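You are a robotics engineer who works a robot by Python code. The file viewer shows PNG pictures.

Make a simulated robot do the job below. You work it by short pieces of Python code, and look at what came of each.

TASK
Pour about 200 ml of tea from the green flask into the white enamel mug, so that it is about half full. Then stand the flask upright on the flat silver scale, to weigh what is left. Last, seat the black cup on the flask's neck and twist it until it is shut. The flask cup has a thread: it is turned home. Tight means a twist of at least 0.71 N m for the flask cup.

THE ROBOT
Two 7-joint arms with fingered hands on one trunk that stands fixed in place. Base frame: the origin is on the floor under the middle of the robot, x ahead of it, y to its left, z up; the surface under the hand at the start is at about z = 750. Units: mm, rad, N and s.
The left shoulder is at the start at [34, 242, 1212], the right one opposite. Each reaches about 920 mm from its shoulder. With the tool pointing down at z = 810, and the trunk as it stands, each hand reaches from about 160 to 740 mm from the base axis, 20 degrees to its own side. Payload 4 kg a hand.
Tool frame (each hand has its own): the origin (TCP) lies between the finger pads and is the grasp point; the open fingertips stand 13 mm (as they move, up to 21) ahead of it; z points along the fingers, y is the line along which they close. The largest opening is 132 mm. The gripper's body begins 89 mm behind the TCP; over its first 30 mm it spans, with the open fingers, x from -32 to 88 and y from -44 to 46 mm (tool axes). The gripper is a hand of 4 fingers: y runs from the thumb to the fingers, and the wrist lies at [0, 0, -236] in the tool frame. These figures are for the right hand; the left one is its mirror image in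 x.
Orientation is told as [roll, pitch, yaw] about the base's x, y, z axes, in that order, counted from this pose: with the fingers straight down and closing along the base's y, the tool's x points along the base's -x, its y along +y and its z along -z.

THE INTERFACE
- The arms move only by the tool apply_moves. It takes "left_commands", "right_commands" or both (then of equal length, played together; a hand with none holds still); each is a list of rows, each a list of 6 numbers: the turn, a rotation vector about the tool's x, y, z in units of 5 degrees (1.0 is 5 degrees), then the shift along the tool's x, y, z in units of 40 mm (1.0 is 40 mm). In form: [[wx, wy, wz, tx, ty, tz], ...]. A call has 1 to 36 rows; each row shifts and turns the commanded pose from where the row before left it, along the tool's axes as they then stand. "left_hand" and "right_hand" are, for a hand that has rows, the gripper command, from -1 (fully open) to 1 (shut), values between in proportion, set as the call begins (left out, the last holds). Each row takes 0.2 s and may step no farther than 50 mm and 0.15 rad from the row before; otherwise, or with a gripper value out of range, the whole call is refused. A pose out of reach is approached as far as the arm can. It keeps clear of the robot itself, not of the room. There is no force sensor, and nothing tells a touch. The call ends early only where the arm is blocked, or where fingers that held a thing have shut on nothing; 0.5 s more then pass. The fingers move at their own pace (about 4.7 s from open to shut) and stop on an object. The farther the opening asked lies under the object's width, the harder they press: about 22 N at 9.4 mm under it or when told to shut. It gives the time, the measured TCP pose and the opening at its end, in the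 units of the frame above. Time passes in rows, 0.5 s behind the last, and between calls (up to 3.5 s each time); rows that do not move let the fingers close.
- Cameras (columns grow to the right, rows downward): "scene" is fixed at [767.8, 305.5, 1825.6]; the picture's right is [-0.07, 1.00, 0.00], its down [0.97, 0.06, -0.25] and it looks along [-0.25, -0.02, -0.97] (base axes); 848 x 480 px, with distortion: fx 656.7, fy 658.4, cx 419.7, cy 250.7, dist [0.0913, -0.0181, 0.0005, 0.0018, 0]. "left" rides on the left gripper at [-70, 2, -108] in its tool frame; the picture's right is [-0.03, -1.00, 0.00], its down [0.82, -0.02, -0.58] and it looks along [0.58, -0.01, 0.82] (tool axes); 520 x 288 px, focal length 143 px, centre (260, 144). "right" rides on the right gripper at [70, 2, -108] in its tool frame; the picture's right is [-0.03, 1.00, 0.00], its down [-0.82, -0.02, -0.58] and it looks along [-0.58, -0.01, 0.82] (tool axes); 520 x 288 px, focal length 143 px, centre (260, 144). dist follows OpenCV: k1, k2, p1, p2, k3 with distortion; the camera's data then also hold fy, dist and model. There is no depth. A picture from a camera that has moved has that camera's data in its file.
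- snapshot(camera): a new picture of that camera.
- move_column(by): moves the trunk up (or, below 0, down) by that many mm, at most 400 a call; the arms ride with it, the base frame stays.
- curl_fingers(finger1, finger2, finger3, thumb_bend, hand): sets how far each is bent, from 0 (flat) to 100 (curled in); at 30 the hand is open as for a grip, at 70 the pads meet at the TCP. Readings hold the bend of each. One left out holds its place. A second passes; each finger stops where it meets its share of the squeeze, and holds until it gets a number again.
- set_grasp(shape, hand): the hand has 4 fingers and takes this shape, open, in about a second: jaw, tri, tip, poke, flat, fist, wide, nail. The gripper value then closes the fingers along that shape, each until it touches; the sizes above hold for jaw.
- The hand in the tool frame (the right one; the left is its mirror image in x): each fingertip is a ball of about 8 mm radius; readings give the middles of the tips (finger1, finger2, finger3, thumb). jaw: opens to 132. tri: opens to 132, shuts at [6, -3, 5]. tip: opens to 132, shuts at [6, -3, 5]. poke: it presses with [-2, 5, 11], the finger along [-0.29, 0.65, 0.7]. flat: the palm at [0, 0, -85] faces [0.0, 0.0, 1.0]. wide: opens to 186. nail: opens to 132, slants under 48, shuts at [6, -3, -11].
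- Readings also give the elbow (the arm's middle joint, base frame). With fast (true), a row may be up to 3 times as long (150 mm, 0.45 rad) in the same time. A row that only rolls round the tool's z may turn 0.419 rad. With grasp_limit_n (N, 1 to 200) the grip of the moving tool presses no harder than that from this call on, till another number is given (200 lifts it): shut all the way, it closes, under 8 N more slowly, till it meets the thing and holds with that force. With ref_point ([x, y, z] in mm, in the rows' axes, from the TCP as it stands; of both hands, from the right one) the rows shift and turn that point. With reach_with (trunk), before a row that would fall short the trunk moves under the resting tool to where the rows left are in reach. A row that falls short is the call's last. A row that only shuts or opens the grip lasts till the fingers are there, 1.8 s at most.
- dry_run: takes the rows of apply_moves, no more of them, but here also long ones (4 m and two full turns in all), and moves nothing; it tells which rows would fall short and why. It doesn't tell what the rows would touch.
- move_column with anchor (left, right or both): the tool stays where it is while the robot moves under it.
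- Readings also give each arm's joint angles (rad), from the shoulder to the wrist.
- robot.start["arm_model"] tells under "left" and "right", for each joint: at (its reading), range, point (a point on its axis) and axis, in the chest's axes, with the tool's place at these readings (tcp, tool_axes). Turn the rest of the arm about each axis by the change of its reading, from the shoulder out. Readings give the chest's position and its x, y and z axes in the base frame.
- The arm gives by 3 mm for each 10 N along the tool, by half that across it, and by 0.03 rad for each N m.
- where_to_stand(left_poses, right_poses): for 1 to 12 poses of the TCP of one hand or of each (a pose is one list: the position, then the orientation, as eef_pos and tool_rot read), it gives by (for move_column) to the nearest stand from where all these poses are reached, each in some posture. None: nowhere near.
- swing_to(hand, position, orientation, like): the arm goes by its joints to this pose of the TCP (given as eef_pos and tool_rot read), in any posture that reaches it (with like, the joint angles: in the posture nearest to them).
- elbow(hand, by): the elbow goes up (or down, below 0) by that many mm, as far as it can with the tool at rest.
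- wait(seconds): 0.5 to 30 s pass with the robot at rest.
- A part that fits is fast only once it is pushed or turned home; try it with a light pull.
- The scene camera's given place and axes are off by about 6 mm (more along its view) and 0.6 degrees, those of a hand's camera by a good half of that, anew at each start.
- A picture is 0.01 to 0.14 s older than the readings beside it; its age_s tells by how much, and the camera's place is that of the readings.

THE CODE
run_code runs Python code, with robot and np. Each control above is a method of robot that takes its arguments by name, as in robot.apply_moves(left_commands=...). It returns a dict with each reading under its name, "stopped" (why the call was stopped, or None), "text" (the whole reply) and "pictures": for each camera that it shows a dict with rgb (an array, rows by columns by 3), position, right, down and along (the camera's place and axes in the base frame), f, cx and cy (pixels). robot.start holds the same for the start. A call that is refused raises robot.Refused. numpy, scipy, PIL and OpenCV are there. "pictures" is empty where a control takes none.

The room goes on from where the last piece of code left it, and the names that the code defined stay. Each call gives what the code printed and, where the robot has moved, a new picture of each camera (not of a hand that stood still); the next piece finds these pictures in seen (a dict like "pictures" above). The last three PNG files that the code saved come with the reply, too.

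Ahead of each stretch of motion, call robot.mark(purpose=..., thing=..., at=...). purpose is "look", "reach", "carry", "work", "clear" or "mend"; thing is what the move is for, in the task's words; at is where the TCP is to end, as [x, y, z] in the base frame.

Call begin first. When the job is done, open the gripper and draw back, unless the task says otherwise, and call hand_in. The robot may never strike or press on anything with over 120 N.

Request:
begin()

```text
The code runs in /workdir/runs/start0.
t: 0.0
left_eef_pos: [433.1, 472.5, 1188.0]
left_tool_rot: [0.0, 0.002, 0.0]
left_gripper_width: 131.9
left_shape: jaw
left_bend: [30.0, 30.0, 30.0, 30.0]
left_fingertips: [[-18.9, 74.2, 4.4], [17.8, 73.2, 5.7], [17.7, -74.2, 5.1], [-17.7, -73.5, 5.1]]
left_joint angles: [2.152, 1.251, -1.616, 1.644, -1.36, 2.011, -1.136]
left_elbow: [153.4, 570.9, 1284.1]
right_eef_pos: [583.2, -16.4, 1149.4]
right_tool_rot: [0.001, -0.001, -0.001]
right_gripper_width: 131.8
right_shape: jaw
right_bend: [30.0, 30.0, 30.0, 30.0]
right_fingertips: [[17.7, 73.8, 4.7], [-18.1, 74.4, 5.1], [-17.9, -74.4, 4.9], [17.5, -73.6, 5.2]]
right_joint angles: [1.702, 0.077, -1.114, 1.058, 1.401, -2.011, -0.613]
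right_elbow: [387.6, -240.9, 1253.7]
trunk travel left (down, up): [-439.0, 317.0]
chest position: [15.4, -0.2, 1212.4]
chest axes: [[0.9986, -0.0002, -0.0537], [0.0002, 1.0, -0.0001], [0.0537, 0.0001, 0.9986]]
at 0 s; pictures: scene, right, left
```

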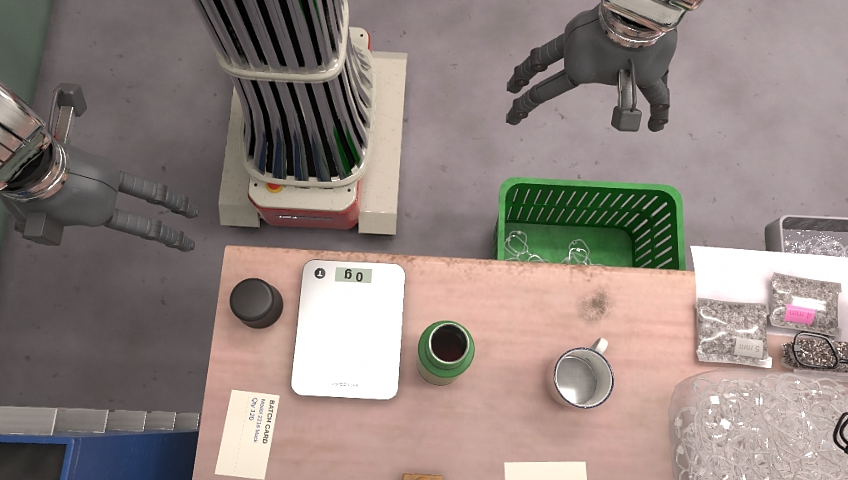

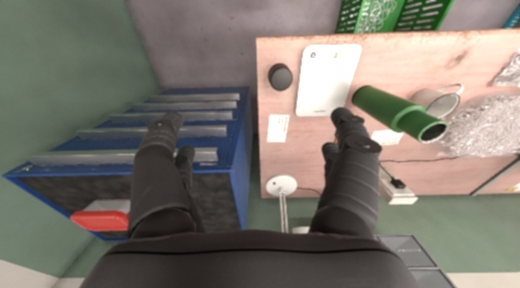

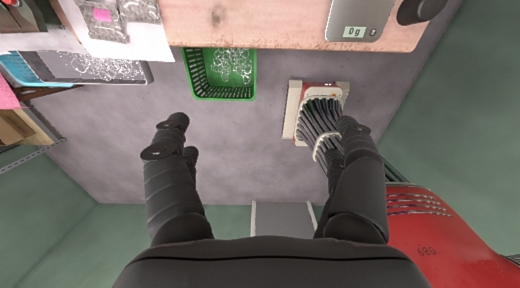

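```python
import numpy as np, cv2, json
from PIL import Image
S=robot.start
print(S.keys())
for k,v in S['pictures'].items():
    print(k,{kk:(vv if kk!='rgb' else vv.shape) for kk,vv in v.items()})
print(S['arm_model'])
print(S['text'])
def crop(pic,box,scale,name):
    im=Image.fromarray(np.asarray(pic['rgb']).astype(np.uint8)).crop(box)
    im=im.resize((int(im.width*scale),int(im.height*scale)),Image.BICUBIC); im.save(name)
crop(S['pictures']['scene'],(200,230,660,480),3,'a.png')
crop(S['pictures']['right'],(240,10,520,220),4,'b.png')
crop(S['pictures']['left'],(260,0,520,144),4,'c.png')
```

```text
dict_keys(['stopped', 'text', 't', 'left_eef_pos', 'left_tool_rot', 'left_gripper_width', 'left_shape', 'left_bend', 'left_fingertips', 'left_joint angles', 'left_elbow', 'right_eef_pos', 'right_tool_rot', 'right_gripper_width', 'right_shape', 'right_bend', 'right_fingertips', 'right_joint angles', 'right_elbow', 'trunk travel left (down, up)', 'chest position', 'chest axes', 'pictures', 'arm_model'])
scene {'position': array([ 767.8,  305.5, 1825.6]), 'right': array([-0.0669,  0.9978,  0.    ]), 'down': array([ 0.9667,  0.0648, -0.2477]), 'along': array([-0.2472, -0.0166, -0.9688]), 'f': 656.7, 'cx': 419.7, 'cy': 250.7, 'fy': 658.4, 'dist': array([ 0.0913, -0.0181,  0.0005,  0.0018,  0.    ]), 'model': 'radial', 'age_s': 0.075, 'rgb': (480, 848, 3)}
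right {'position': array([ 514.7,  -12.5, 1257.9]), 'right': array([2.440e-02, 9.997e-01, 3.000e-04]), 'down': array([ 0.8168, -0.0201,  0.5766]), 'along': array([ 0.5764, -0.0138, -0.817 ]), 'f': 142.6, 'cx': 260.0, 'cy': 144.0, 'age_s': 0.041, 'rgb': (288, 520, 3)}
left {'position': array([ 504.3,  472.9, 1295.5]), 'right': array([ 2.490e-02, -9.997e-01,  2.000e-04]), 'down': array([-0.816 , -0.0201,  0.5776]), 'along': array([-0.5775, -0.0145, -0.8163]), 'f': 142.6, 'cx': 260.0, 'cy': 144.0, 'age_s': 0.024, 'rgb': (288, 520, 3)}
{'left': {'at': [2.15251, 1.25227, -1.61687, 1.64393, -1.35926, 2.01097, -1.13551], 'range': [[-1.15192, 2.96706], [-0.40143, 2.56563], [-2.56563, 2.56563], [0.03491, 2.51327], [-2.86234, 2.86234], [-2.00713, 2.00713], [-3.00197, 3.00197]], 'point': [[18.8, 170.3, 1.5], [18.8, 242.3, 1.5], [46.6, 343.1, 19.8], [136.5, 568.5, 77.3], [229.6, 557.1, 132.8], [406.3, 472.5, 237.0], [409.3, 472.5, 182.1]], 'axis': [[0.0, -1.0, -0.0001], [-0.5502, -0.0001, 0.8351], [-0.2615, -0.9497, -0.1724], [0.513, 0.0145, -0.8582], [-0.7963, 0.3814, -0.4696], [0.421, 0.9068, 0.0224], [-0.0537, 0.0002, 0.9986]], 'slides': [False, False, False, False, False, False, False], 'tcp': [419.0, 472.5, 1.0], 'tool_axes': [[-0.9986, -0.0001, -0.0537], [0.0, 1.0, -0.0002], [0.0537, -0.0002, -0.9986]]}, 'right': {'at': [1.701, 0.07767, -1.11387, 1.0568, 1.4022, -2.01062, -0.61174], 'range': [[-1.15192, 2.96706], [-0.40143, 2.56563], [-2.56563, 2.56563], [0.03491, 2.51327], [-2.86234, 2.86234], [-2.00713, 2.00713], [-3.00197, 3.00197]], 'point': [[18.8, -170.5, 1.5], [18.8, -242.5, 1.4], [123.7, -250.7, 15.3], [368.7, -242.3, 61.3], [446.8, -180.5, 105.4], [556.9, -16.1, 205.9], [559.8, -16.1, 151.0]], 'axis': [[0.0, -1.0, -0.0001], [0.1307, 0.0001, -0.9914], [0.9884, -0.0775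, 0.1303], [-0.1512, -0.4399, 0.8852], [0.4958, 0.741, 0.4529], [0.8177, -0.574, 0.0441], [0.0538, -0.0002, -0.9986]], 'slides': [False, False, False, False, False, False, False], 'tcp': [569.6, -16.1, -30.1], 'tool_axes': [[-0.9986, -0.0004, -0.0538], [-0.0004, 1.0, -0.0002], [0.0538, -0.0002, -0.9986]]}}
t: 0.0
left_eef_pos: [433.1, 472.5, 1188.0]
left_tool_rot: [0.0, 0.002, 0.0]
left_gripper_width: 131.9
left_shape: jaw
left_bend: [30.0, 30.0, 30.0, 30.0]
left_fingertips: [[-18.9, 74.2, 4.4], [17.8, 73.2, 5.7], [17.7, -74.2, 5.1], [-17.7, -73.5, 5.1]]
left_joint angles: [2.152, 1.251, -1.616, 1.644, -1.36, 2.011, -1.136]
left_elbow: [153.4, 570.9, 1284.1]
right_eef_pos: [583.2, -16.4, 1149.4]
right_tool_rot: [0.001, -0.001, -0.001]
right_gripper_width: 131.8
right_shape: jaw
right_bend: [30.0, 30.0, 30.0, 30.0]
right_fingertips: [[17.7, 73.8, 4.7], [-18.1, 74.4, 5.1], [-17.9, -74.4, 4.9], [17.5, -73.6, 5.2]]
right_joint angles: [1.702, 0.077, -1.114, 1.058, 1.401, -2.011, -0.613]
right_elbow: [387.6, -240.9, 1253.7]
trunk travel left (down, up): [-439.0, 317.0]
chest position: [15.4, -0.2, 1212.4]
chest axes: [[0.9986, -0.0002, -0.0537], [0.0002, 1.0, -0.0001], [0.0537, 0.0001, 0.9986]]
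at 0 s; pictures: a.png, b.png, c.png
```

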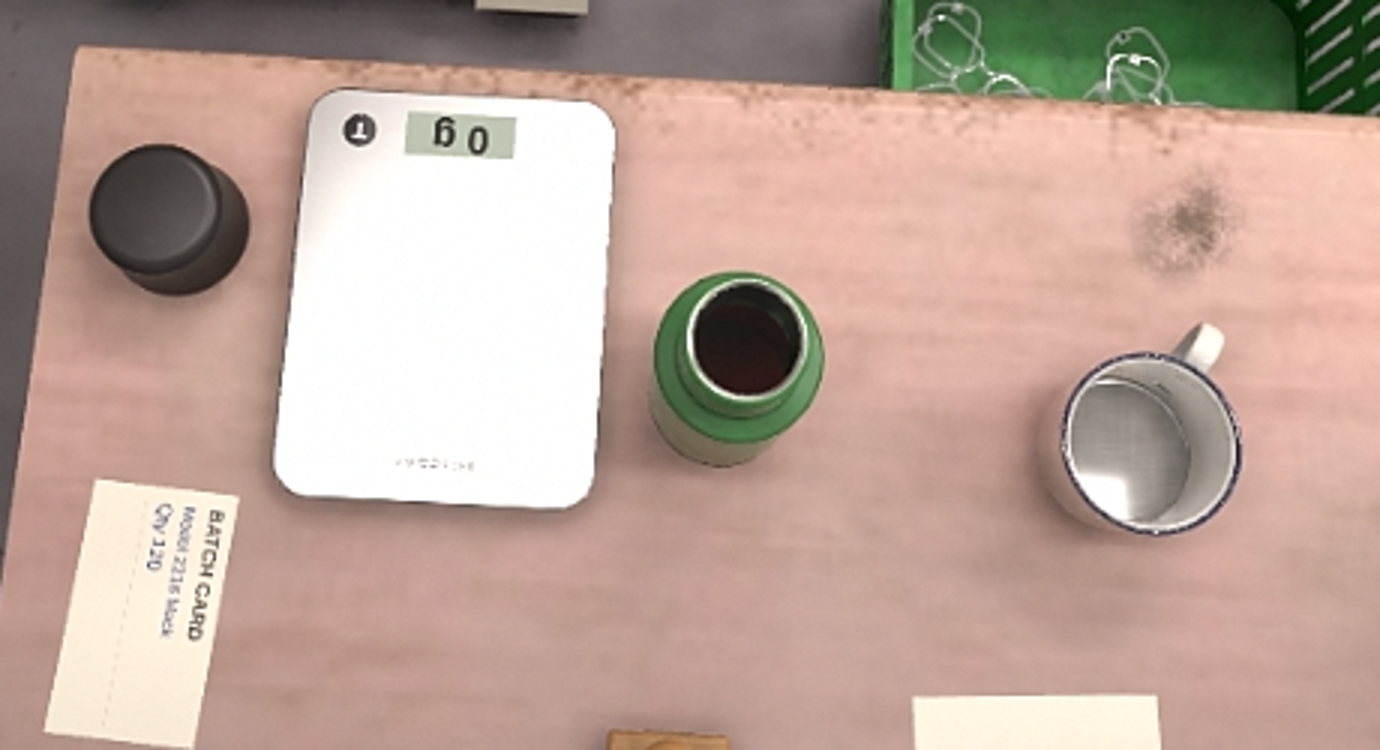

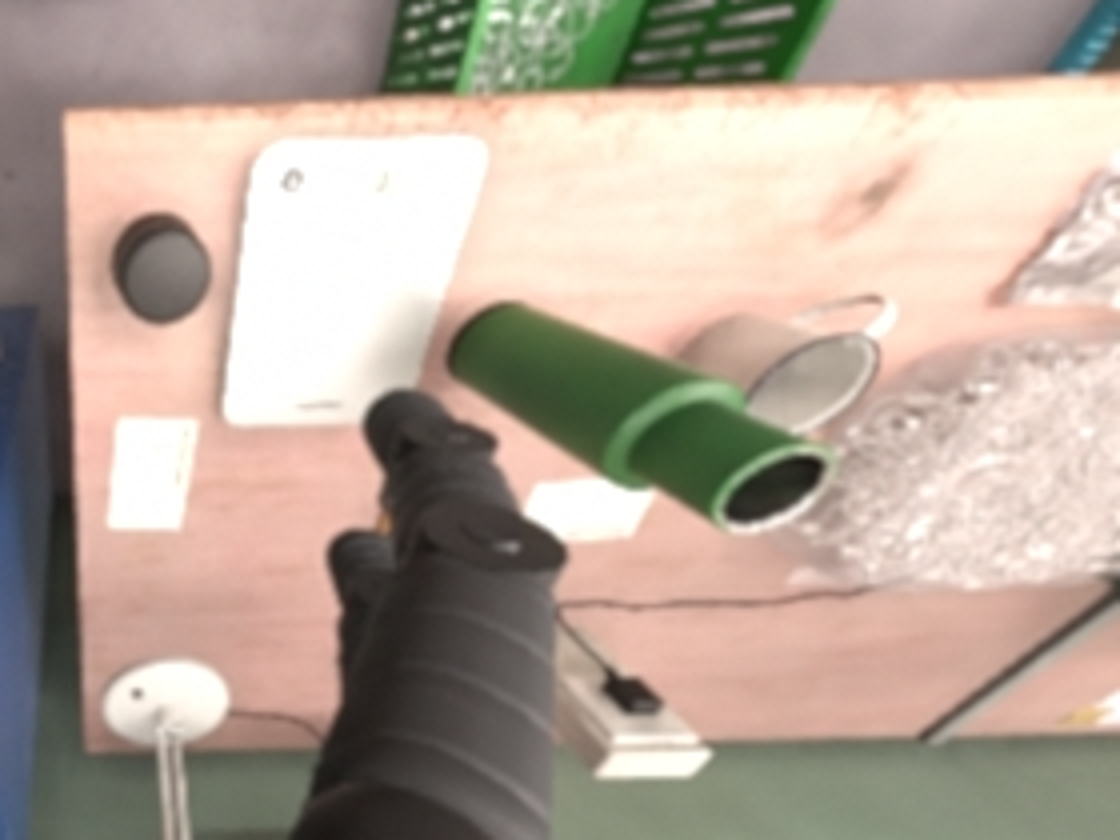

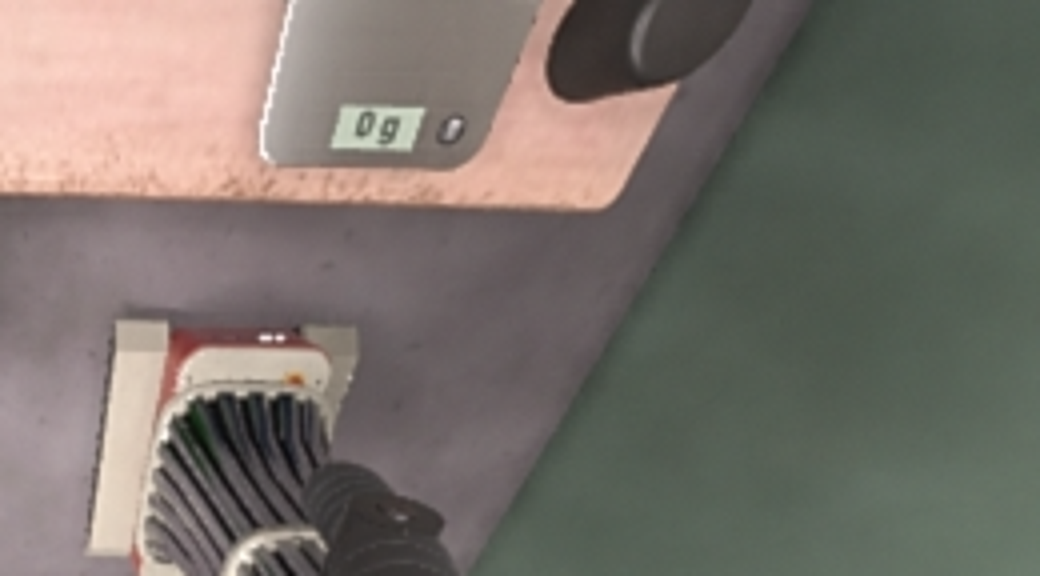

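```python
from scipy.spatial.transform import Rotation as Rot
from scipy.optimize import least_squares
from PIL import ImageDraw
def camK(p):
    K=np.array([[p['f'],0,p['cx']],[0,p.get('fy',p['f']),p['cy']],[0,0,1.]])
    d=np.array(p.get('dist',np.zeros(5)),float)
    R=np.array([p['right'],p['down'],p['along']],float)
    return K,d,R,np.array(p['position'],float)
def ray(p,u,v):
    K,d,R,c=camK(p)
    q=cv2.undistortPoints(np.array([[[u,v]]],float),K,d)[0,0]
    r=R.T@np.array([q[0],q[1],1.]); return c,r/np.linalg.norm(r)
def onz(p,u,v,z):
    c,r=ray(p,u,v); return c+r*(z-c[2])/r[2]
def proj(p,P):
    K,d,R,c=camK(p)
    P=np.atleast_2d(np.array(P,float))
    Q=(P-c)@R.T
    x=Q[:,0]/Q[:,2]; y=Q[:,1]/Q[:,2]; r2=x*x+y*y
    k=1+d[0]*r2+d[1]*r2**2+d[4]*r2**3
    xd=x*k+2*d[2]*x*y+d[3]*(r2+2*x*x); yd=y*k+d[2]*(r2+2*y*y)+2*d[3]*x*y
    return np.stack([K[0,0]*xd+K[0,2],K[1,1]*yd+K[1,2]],1)
def tri(obs):
    A=np.zeros((3,3));b=np.zeros(3)
    for p,u,v in obs:
        c,r=ray(p,u,v);M=np.eye(3)-np.outer(r,r);A+=M;b+=M@c
    P=np.linalg.solve(A,b)
    return P,[np.linalg.norm(np.cross(P-ray(p,u,v)[0],ray(p,u,v)[1])) for p,u,v in obs]
def circ(c,r,n=72):
    a=np.linspace(0,2*np.pi,n); return np.stack([c[0]+r*np.cos(a),c[1]+r*np.sin(a),np.full(n,c[2])],1)
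def zoom(pic,box,scale,name,curves=(),grid=10,gamma=1.0):
    a=np.asarray(pic['rgb']).astype(float)
    a=(255*(a/255)**gamma).clip(0,255).astype(np.uint8)
    im=Image.fromarray(a).crop(box)
    im=im.resize((int(im.width*scale),int(im.height*scale)),Image.BICUBIC)
    d=ImageDraw.Draw(im)
    f=lambda u,v:((u+0.5-box[0])*scale,(v+0.5-box[1])*scale)
    if grid:
        for u in range((box[0]//grid+1)*grid,box[2],grid):
            x,_=f(u,0); d.line([(x,0),(x,8)],fill=(0,0,255)); d.text((x-8,9),str(u),fill=(0,0,255))
            for v in range((box[1]//grid+1)*grid,box[3],grid):
                x,y=f(u,v); d.ellipse([x-1,y-1,x+1,y+1],fill=(0,160,255))
        for v in range((box[1]//grid+1)*grid,box[3],grid):
            _,y=f(0,v); d.line([(0,y),(8,y)],fill=(0,0,255)); d.text((10,y-5),str(v),fill=(0,0,255))
    for cv in curves:
        uv=proj(pic,cv); d.line([f(u,v) for u,v in uv],fill=(255,0,0),width=1)
    if name: im.save(name)
    return im
def avg(cam,n=4):
    ps=[robot.snapshot(camera=cam)['pictures'][cam] for i in range(n)]
    p=dict(ps[0]); p['rgb']=np.mean([np.asarray(q['rgb'],float) for q in ps],0); return p
sc0=avg('scene'); r0=avg('right'); l0=avg('left')
zoom(sc0,(405,305,505,400),10,'a.png')
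zoom(r0,(340,70,480,160),8,'b.png')
zoom(sc0,(535,325,635,420),10,'c.png')
print(robot.snapshot(camera='scene')['text'])
```

```text
taken
at 0 s; pictures: a.png, b.png, c.png
```

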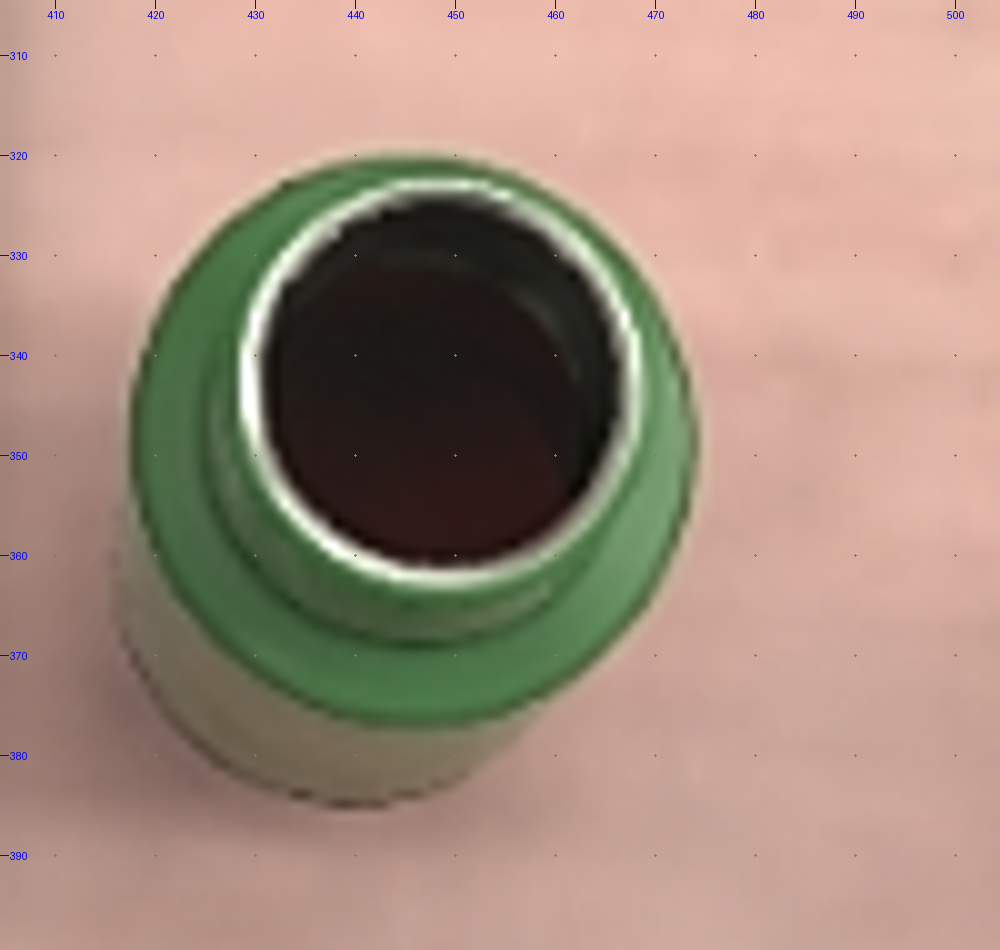

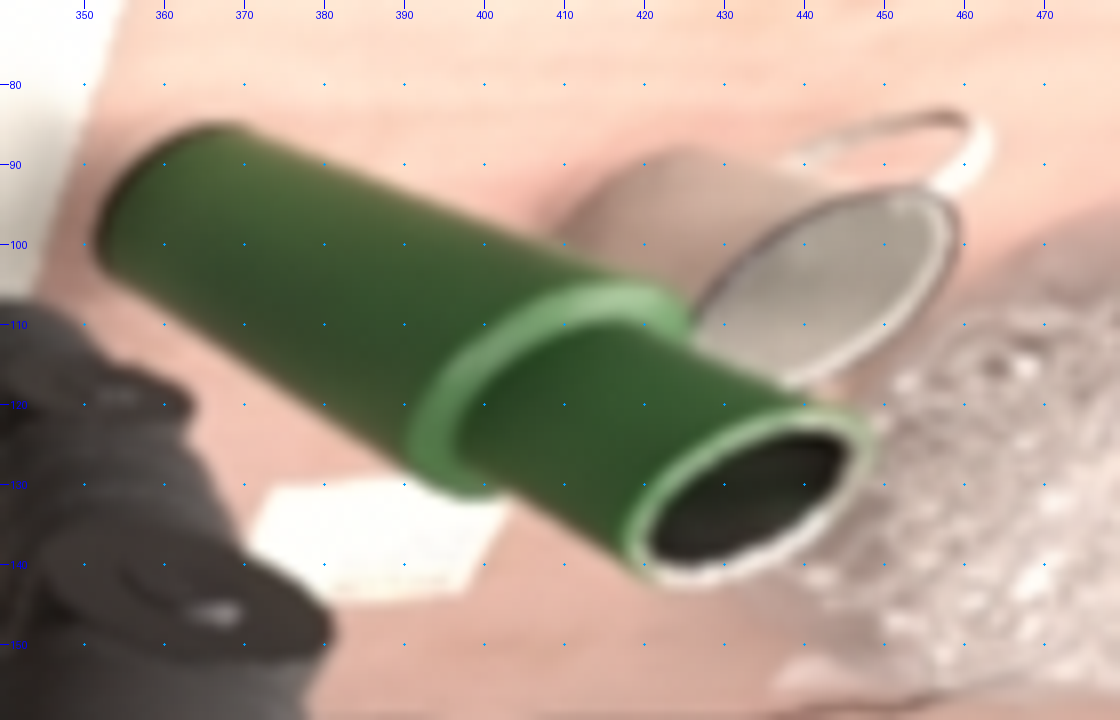

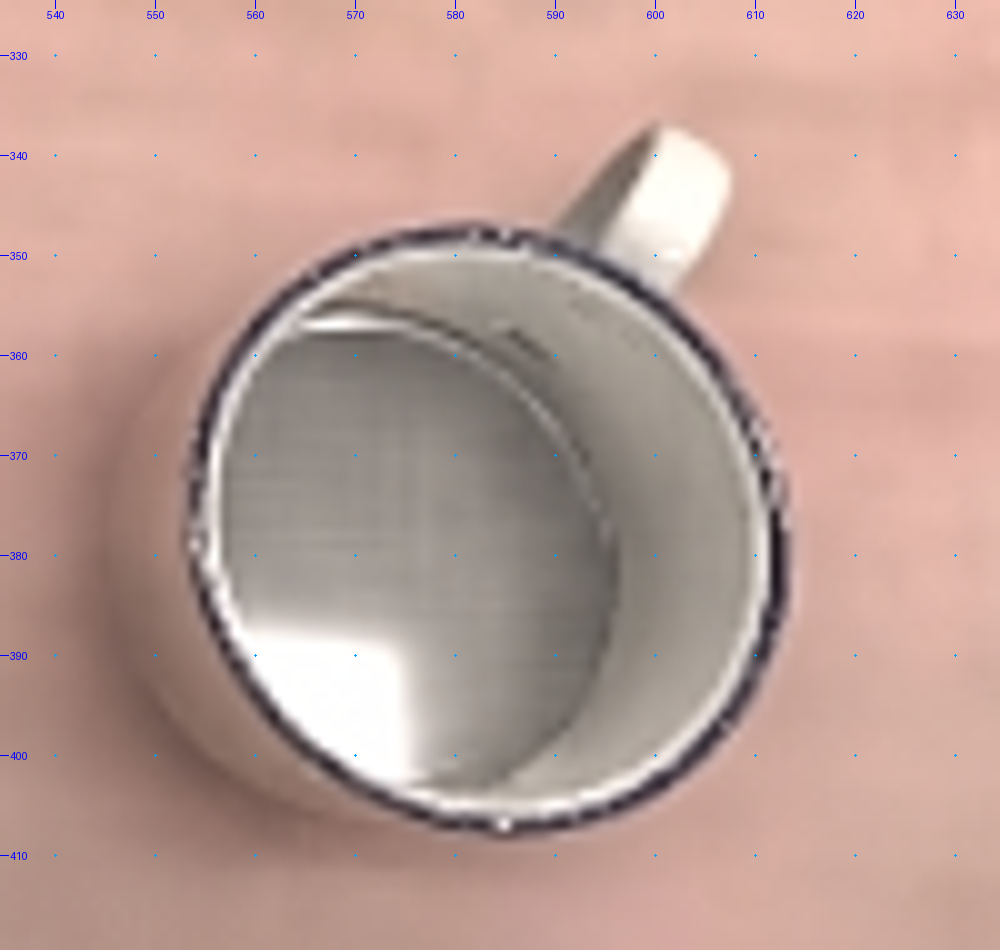

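```python
zoom(sc0,(200,235,420,410),6,'a.png',gamma=0.8)
zoom(r0,(245,25,375,150),8,'b.png')
zoom(l0,(310,0,470,70),8,'c.png',gamma=0.8)
```

```text
at 0 s; pictures: a.png, b.png, c.png
```

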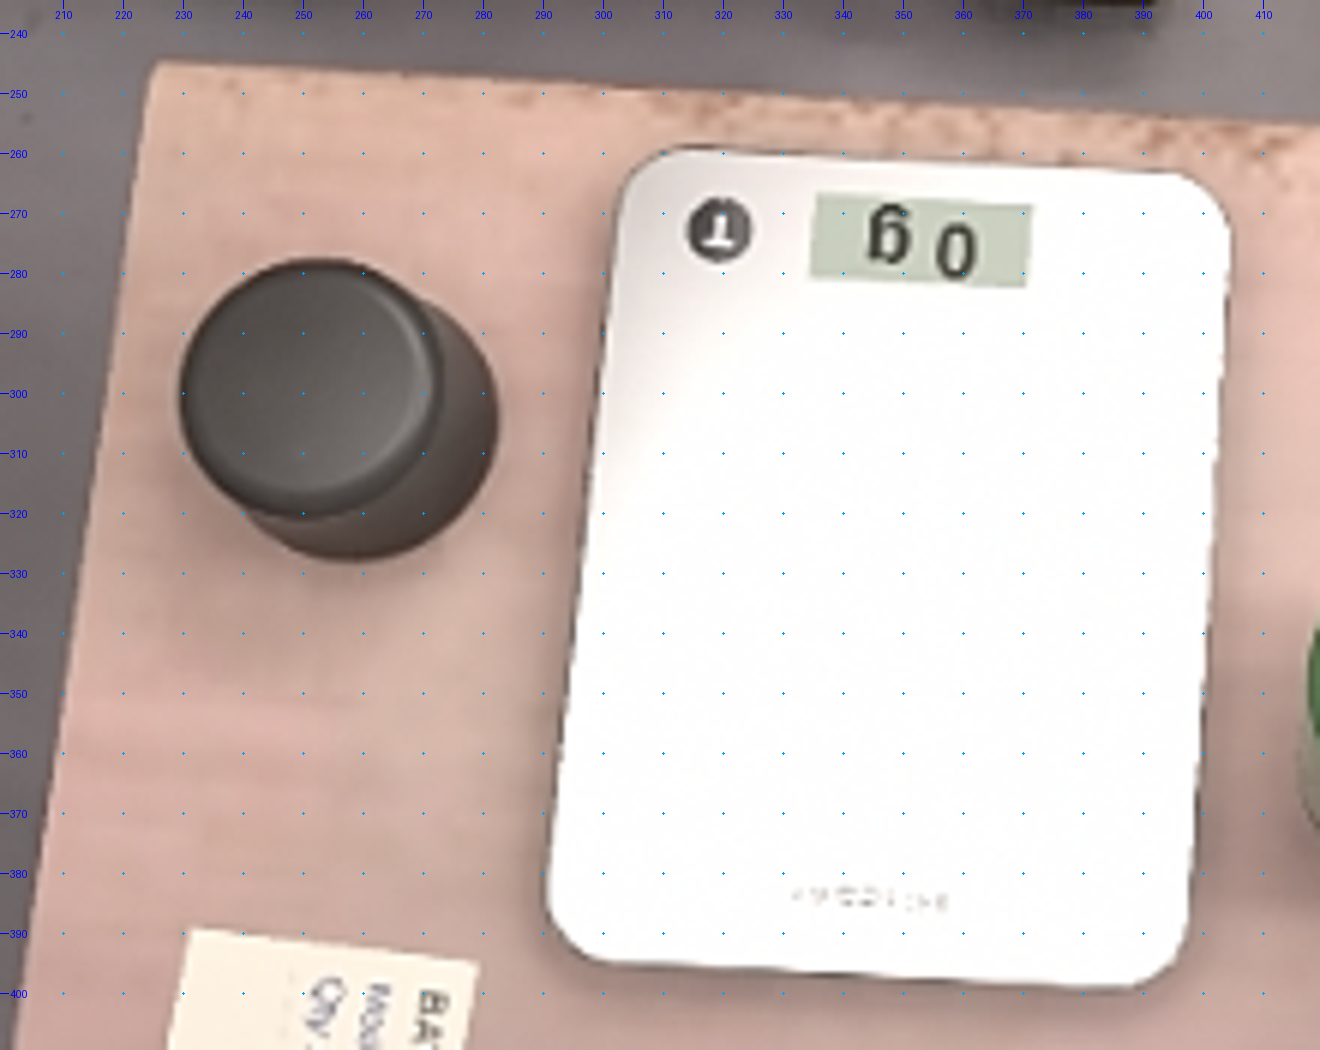

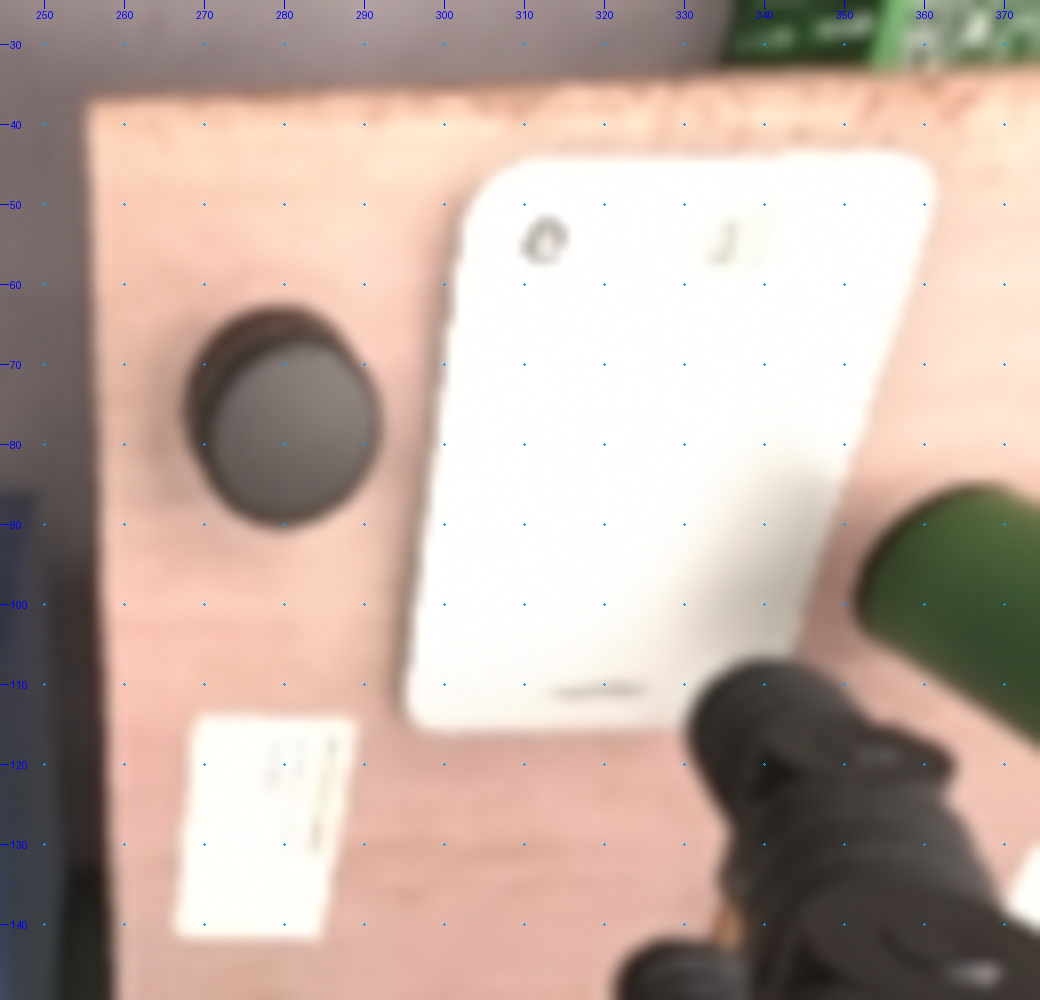

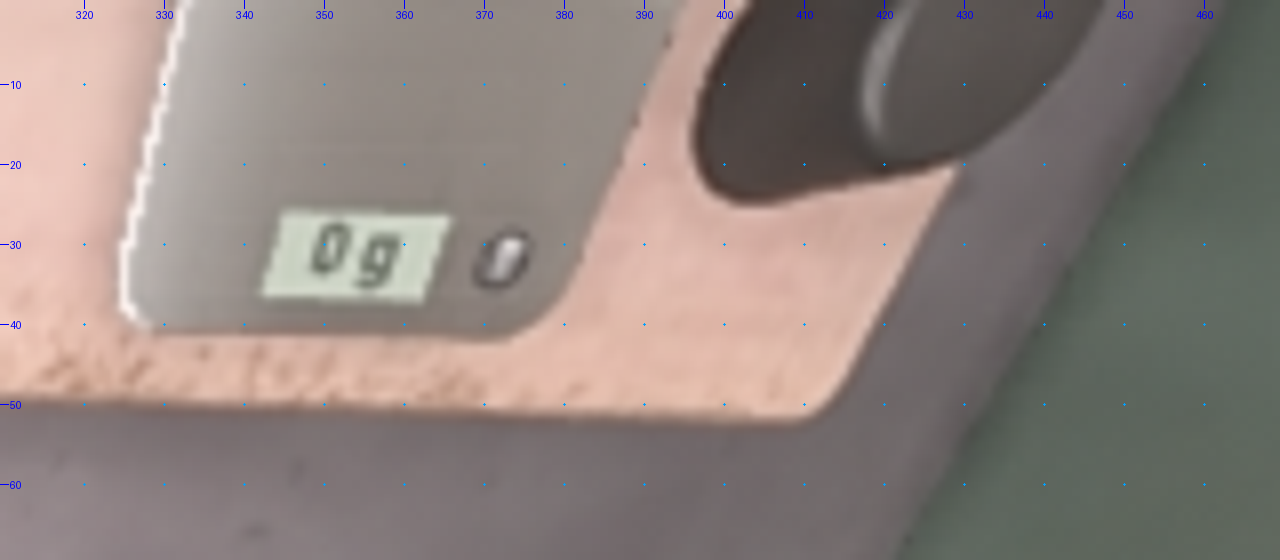

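```python
zoom(sc0,(480,165,848,480),3.5,'a.png',grid=20)
zoom(l0,(60,0,280,110),6,'b.png')
zoom(r0,(400,10,520,110),8,'c.png')
for n,o in dict(corner=[(sc0,225.2,244.6),(r0,255.4,37.0),(l0,411.6,52.3)],T=[(sc0,319.3,272.7),(r0,312.6,54.5),(l0,372.2,31.9)],
  c1=[(sc0,231.3,389.2),(r0,268.8,113.8)],c2=[(sc0,279.4,395.0),(r0,289.2,114.2)],mouth=[(sc0,448.5,342.6),(r0,433,131.8)],mug=[(sc0,583.3,377.3),(r0,442.5,105.3)],
  w=[(sc0,504.5,462.6),(r0,373.5,130.5)]).items():
    P,e=tri(o);print(n,P.round(1),np.round(e,1))
```

```text
corner [497.6 -33.6 735.5] [11.8  8.3  6.6]
T [543.3 135.5 761.9] [11.6  6.6  7.4]
c1 [735.8  10.3 755.3] [6.5 6.5]
c2 [739.4  86.9 756.7] [7. 7.]
mouth [ 672.   335.7 1006. ] [1.7 1.7]
mug [686.9 543.7 830.6] [3.2 3.2]
w [818.7 441.8 750.9] [2.9 2.9]
at 0 s; pictures: a.png, b.png, c.png
```

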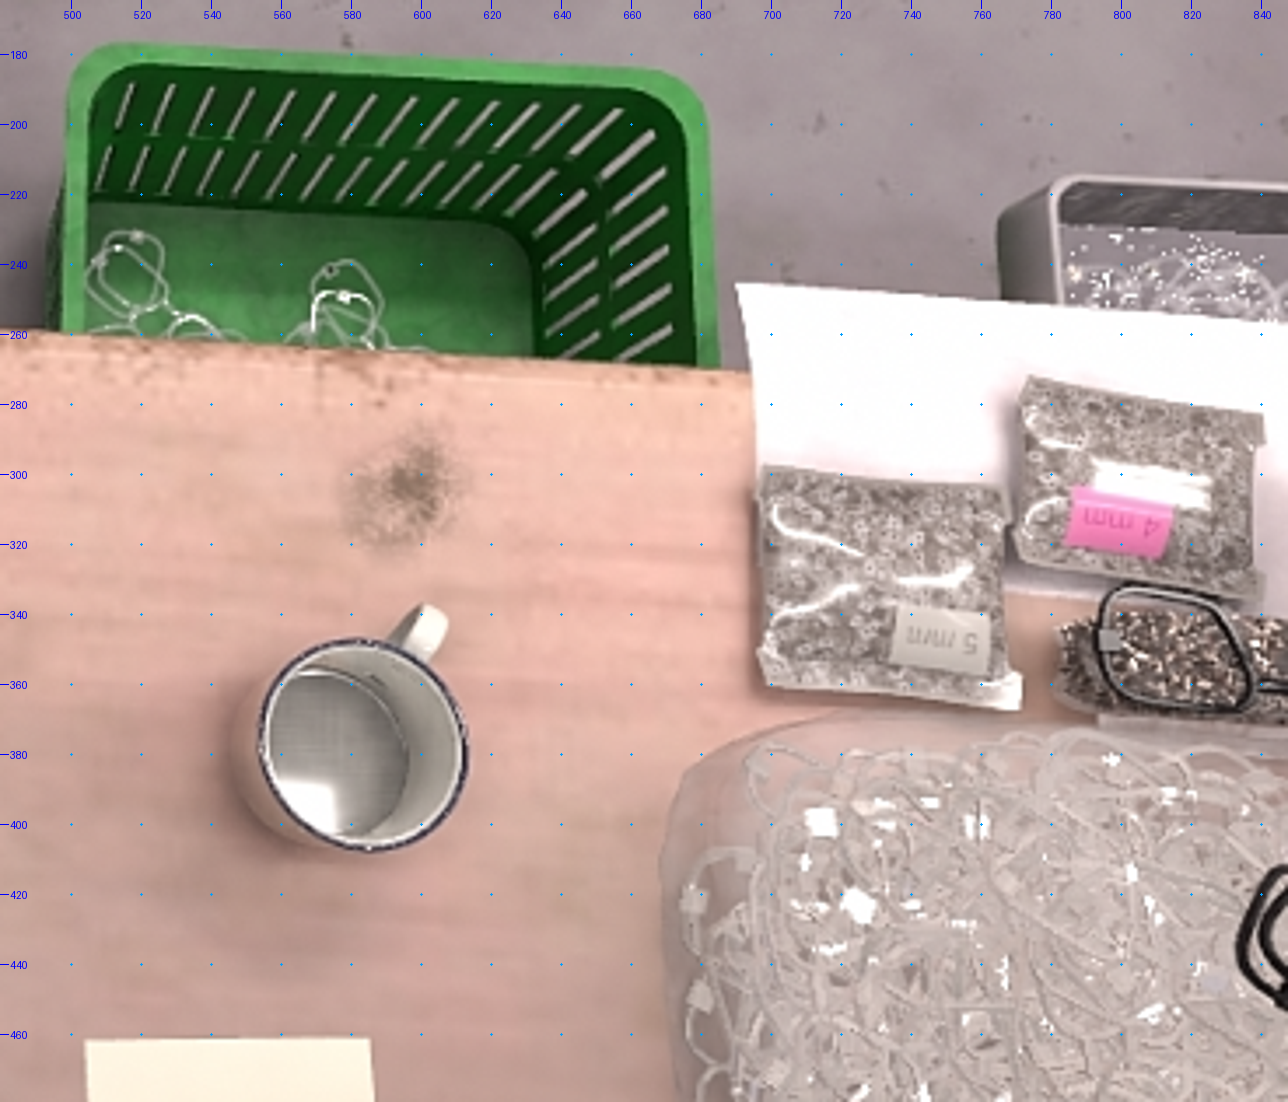

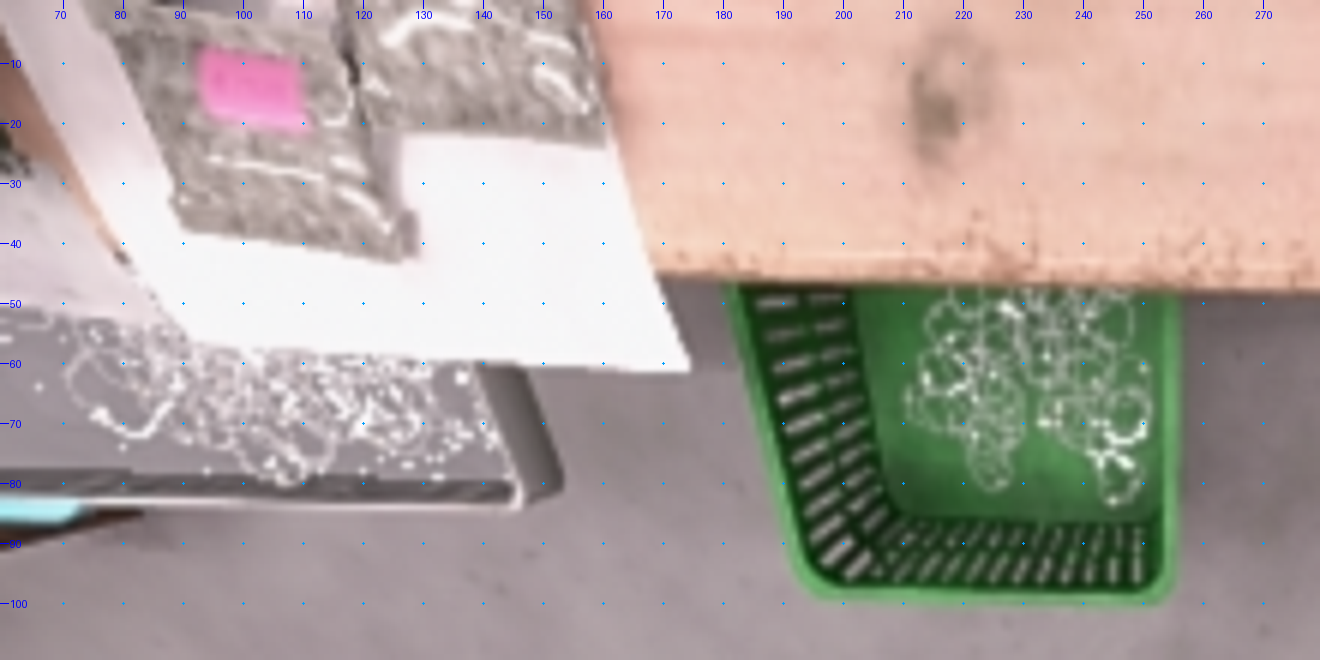

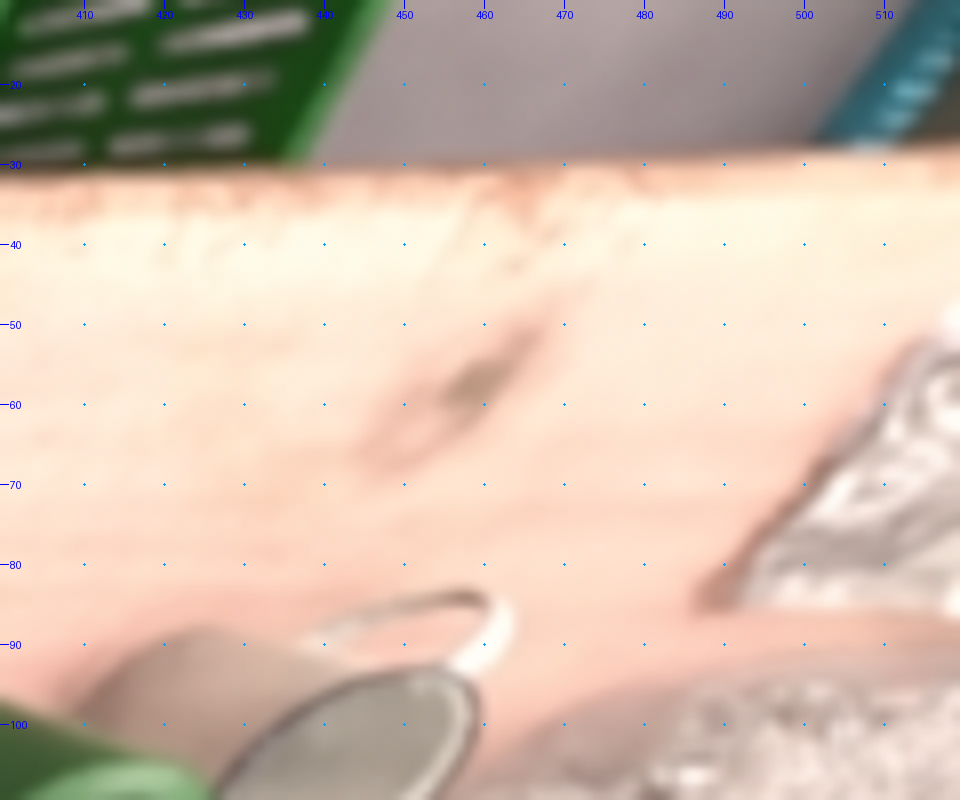

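```python
sc0['cam']='scene';r0['cam']='right';l0['cam']='left'
CAL={'scene':np.zeros(6),'right':np.zeros(6),'left':np.zeros(6)}
def corr(p,cal=None):
    cal=CAL if cal is None else cal
    x=cal[p['cam']]; q=dict(p)
    R=np.array([p['right'],p['down'],p['along']],float)
    U,_,Vt=np.linalg.svd(R); R=U@Vt
    q['position']=np.array(p['position'])+R.T@x[3:]
    R2=Rot.from_rotvec(x[:3]).as_matrix()@R
    q['right'],q['down'],q['along']=R2
    q['cx']=p['cx']-0.5;q['cy']=p['cy']-0.5
    return q
PTS=dict(
 corner=([(sc0,225.2,244.6),(r0,255.4,37.0),(l0,411.6,52.3)],'t',0.7),
 T=([(sc0,319.3,272.7),(r0,312.6,54.5),(l0,372.2,31.9)],'s',0.3),
 d1=([(sc0,335.7,266.5),(l0,362.4,37.4)],'s',0.4),d2=([(sc0,371.7,268.6),(l0,342,36.4)],'s',0.4),
 d3=([(sc0,370.4,282.4),(l0,344.8,25.6)],'s',0.4),d4=([(sc0,334.3,280.6),(l0,366,26.4)],'s',0.4),
 logo=([(sc0,344.5,384.3),(r0,319.3,110.8)],'s',0.7),
 c1=([(sc0,231.3,389.2),(r0,269.0,114.0)],'t',0.5),c2=([(sc0,279.4,395.0),(r0,289.0,114.4)],'t',0.5),
 mouth=([(sc0,448.5,342.6),(r0,433,131.8)],None,0.6),mug=([(sc0,583.3,377.3),(r0,442.5,105.3)],None,0.8),
 w=([(sc0,503.8,461.5),(r0,373.5,130.5)],'t',0.6),
 stain=([(sc0,597,303),(r0,459.3,57.8),(l0,215.5,18)],'t',1.0),
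 paper=([(sc0,689.6,245.3),(l0,174.7,61.5)],None,0.5),
 pink=([(sc0,799.5,313.5),(l0,101.8,14.3)],None,0.7),
)
def bundle(PTS,verbose=True):
    names=list(PTS); P0=np.array([tri([(corr(p),u,v) for p,u,v in PTS[n][0]])[0] for n in names])
    def unpack(x): return {'scene':x[:6],'right':x[6:12],'left':x[12:18]},x[18],x[19],x[20:].reshape(-1,3)
    def res(x):
        cal,zt,zs,P=unpack(x); r=[]
        r+=list(x[:3]/0.007)+list(x[3:6]/np.array([4,4,7]))
        for o in(6,12): r+=list(x[o:o+3]/0.005)+list(x[o+3:o+6]/np.array([2.5,2.5,3.5]))
        r.append((zt-750)/5)
        for n,Pn in zip(names,P):
            obs,pl,s=PTS[n]
            for p,u,v in obs: r+=list((proj(corr(p,cal),Pn)[0]-[u,v])/s)
            if pl=='t': r.append((Pn[2]-zt)/0.7)
            if pl=='s': r.append((Pn[2]-zs)/0.7)
        return np.array(r)
    x0=np.r_[CAL['scene'],CAL['right'],CAL['left'],750,765,P0.ravel()]
    s=least_squares(res,x0,x_scale='jac')
    cal,zt,zs,P=unpack(s.x)
    if verbose:
        print('cost',s.cost,'zt',zt,'zs',zs)
        for k in cal: print(k,np.degrees(cal[k][:3]).round(2),cal[k][3:].round(1))
        for n,Pn in zip(names,P): print(n,Pn.round(1),[np.round(proj(corr(p,cal),Pn)[0]-[u,v],1).tolist() for p,u,v in PTS[n][0]])
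    return cal,zt,zs,dict(zip(names,P))
cal,zt,zs,PP=bundle(PTS)
CAL.update(cal)
```

```text
cost 10.094055177628888 zt 748.0790523755795 zs 769.9277865616243
scene [-0.18 -0.68 -0.33] [2.8 1.1 0.6]
right [-0.   -0.04  0.08] [ 0.1 -1.3 -2.6]
left [-0.2  -0.27  0.16] [ 1.3 -1.  -2.1]
corner [498.7 -23.6 748. ] [[-0.0, -0.5], [0.1, 0.3], [-0.0, -0.5]]
T [543.2 141.8 769.8] [[0.1, 0.1], [0.0, -0.1], [0.2, 0.1]]
d1 [530.8 167.1 770. ] [[-0.2, -0.2], [-0.4, -0.4]]
d2 [530.8 226.8 769.8] [[0.1, -0.1], [0.1, -0.2]]
d3 [554.5 226.7 769.9] [[0.2, 0.2], [0.3, 0.3]]
d4 [555.  167.1 770.1] [[-0.1, 0.1], [-0.2, 0.1]]
logo [718.4 198.7 769.9] [[0.1, -0.1], [-0.2, 0.2]]
c1 [734.5  18.5 748.1] [[0.0, 0.1], [-0.1, -0.2]]
c2 [739.4  95.1 748.1] [[0.1, -0.0], [-0.2, 0.1]]
mouth [ 671.8  347.4 1001.2] [[-0.2, 0.2], [0.2, -0.3]]
mug [688.1 558.7 824.4] [[0.3, -0.6], [-0.5, 0.9]]
w [818.4 452.9 748. ] [[-0.2, 0.0], [0.5, 0.1]]
stain [562.2 600.6 748.1] [[-0.1, 0.5], [-0.1, -0.6], [-0.3, 0.3]]
paper [445.5 765.8 721.4] [[0.0, -0.0], [0.0, -0.0]]
pink [559.6 914.2 760.6] [[-0.0, 0.0], [-0.1, 0.1]]
at 0 s; pictures: none, as the robot has not moved
```

```python
def cdist(p,c,r,uv):
    pts=proj(p,circ(c,r,721)); m=pts.mean(0); out=[]
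    for q in uv:
        d=np.linalg.norm(pts-q,axis=1); i=d.argmin(); i=min(max(i,1),719)
        t=pts[i+1]-pts[i-1]; n=np.array([t[1],-t[0]]); n/=np.linalg.norm(n)
        if n@(pts[i]-m)<0:n=-n
        out.append(n@(np.array(q)-pts[i]))
    return out
s,r,l=corr(sc0),corr(r0),corr(l0)
def fit(rings,xy):
    # rings: list of (r0,z0,fixz,[(pic,uv)])
    x0=list(xy)+[v for g in rings for v in g[:2]]
    def res(x):
        o=[]
        for i,g in enumerate(rings):
            rr,z=x[2+2*i:4+2*i]
            if g[2]: o.append((z-g[1])/g[2])
            for p,uv in g[3]: o+=cdist(p,[x[0],x[1],z],rr,uv)
        return o
    q=least_squares(res,x0,diff_step=1e-4); print('xy',q.x[:2].round(1),'r,z',q.x[2:].reshape(-1,2).round(1).tolist(),'rms',np.sqrt(np.mean(q.fun**2)).round(2)); return q.x
FL=fit([
 (23,1001,0,[(s,[(430.7,342),(466.8,342),(448,324),(448.5,361.2)]),(r,[(420.3,137.5),(445.8,126),(440,123.2),(425,140.3),(428,127.7),(438,135.7)])]),
 (27,998,0,[(r,[(417.5,137.5),(448.7,125.5),(440,120.3),(426,125.2),(441,137),(426,143)])]),
 (37,940,0,[(s,[(417.5,349),(474.3,349),(445,320),(446,377.3)]),(r,[(390.2,125.5),(397,114),(405,107.7),(417,104.4),(398,132)])]),
 (28,950,0,[(s,[(424.7,348),(446.5,369.2),(431,362.5)]),(r,[(396.2,124),(402,116),(410,110.7),(416,109.7)])]),
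 (37,748,0.3,[(s,[(440,385.2),(425,380),(417,369),(451,382.3)]),(r,[(351.3,100),(355,91),(360,86.6),(366,84.7)])]),
],(672,347))
MG=fit([
 (44,826,0,[(s,[(553.2,376),(613.5,380),(582,346.8),(585,408),(562,354.3),(605,356.8)]),(r,[(459.5,98),(452,92.7),(440,96.3),(431,103.8),(453,110),(444,116),(426.5,110.5)])]),
 (41,826,0,[(s,[(556.5,376),(610,380),(582,350.3),(585,404.3)]),(r,[(456.5,99),(450,110)])]),
 (40,752,2,[(s,[(596.2,381),(571,356),(591.5,397),(589.5,364),(582,403)])]),
 (43,748,0.3,[(r,[(425,87.7),(417,90.7),(410,97)])]),
],(688,558))
CP=fit([
 (36,748,0.3,[(s,[(282.6,305),(258,328.2),(275,321.3),(245,323.7),(277,290.3)]),(r,[(267.5,76),(279,62.4),(271,66.3)]),(l,[(396,17),(403,25.2),(398,22.7),(399,6.5)])]),
 (34,805,0,[(s,[(229.3,300),(252,277.3),(236,284),(273.5,299),(251,321)]),(r,[(292.3,78),(279.5,90.8),(288.5,87),(270.5,80),(282,66.7)]),(l,[(440,11),(447.5,0.5),(430,19)])]),
],(590,50))
for uv in [(302,258),(405.7,263.5),(396.7,399.6),(289.8,394)]: print(onz(s,*uv,770).round(1))
def rings(X): return [circ([X[0],X[1],z],rr) for rr,z in X[2:].reshape(-1,2)]
allc=rings(FL)+rings(MG)+rings(CP)
zoom(s,(215,260,635,420),3.5,'a.png',allc,grid=0)
zoom(r,(260,50,470,150),7,'b.png',allc,grid=0)
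zoom(l,(380,0,470,50),8,'c.png',rings(CP),grid=0,gamma=.7)
```

```text
xy [672.5 347. ] r,z [[22.3, 1001.7], [27.4, 1001.3], [37.8, 940.5], [27.6, 945.3], [37.6, 748.0]] rms 0.54
xy [688.6 558.3] r,z [[44.1, 826.0], [39.3, 822.3], [38.2, 752.2], [38.0, 748.0]] rms 0.33
xy [600.   47.5] r,z [[36.1, 748.0], [33.6, 811.9]] rms 0.45
[520.2 110.9 770. ]
[519.1 282.  770. ]
[737.  281.8 770. ]
[737.7 115.2 770. ]
at 0 s; pictures: a.png, b.png, c.png
```

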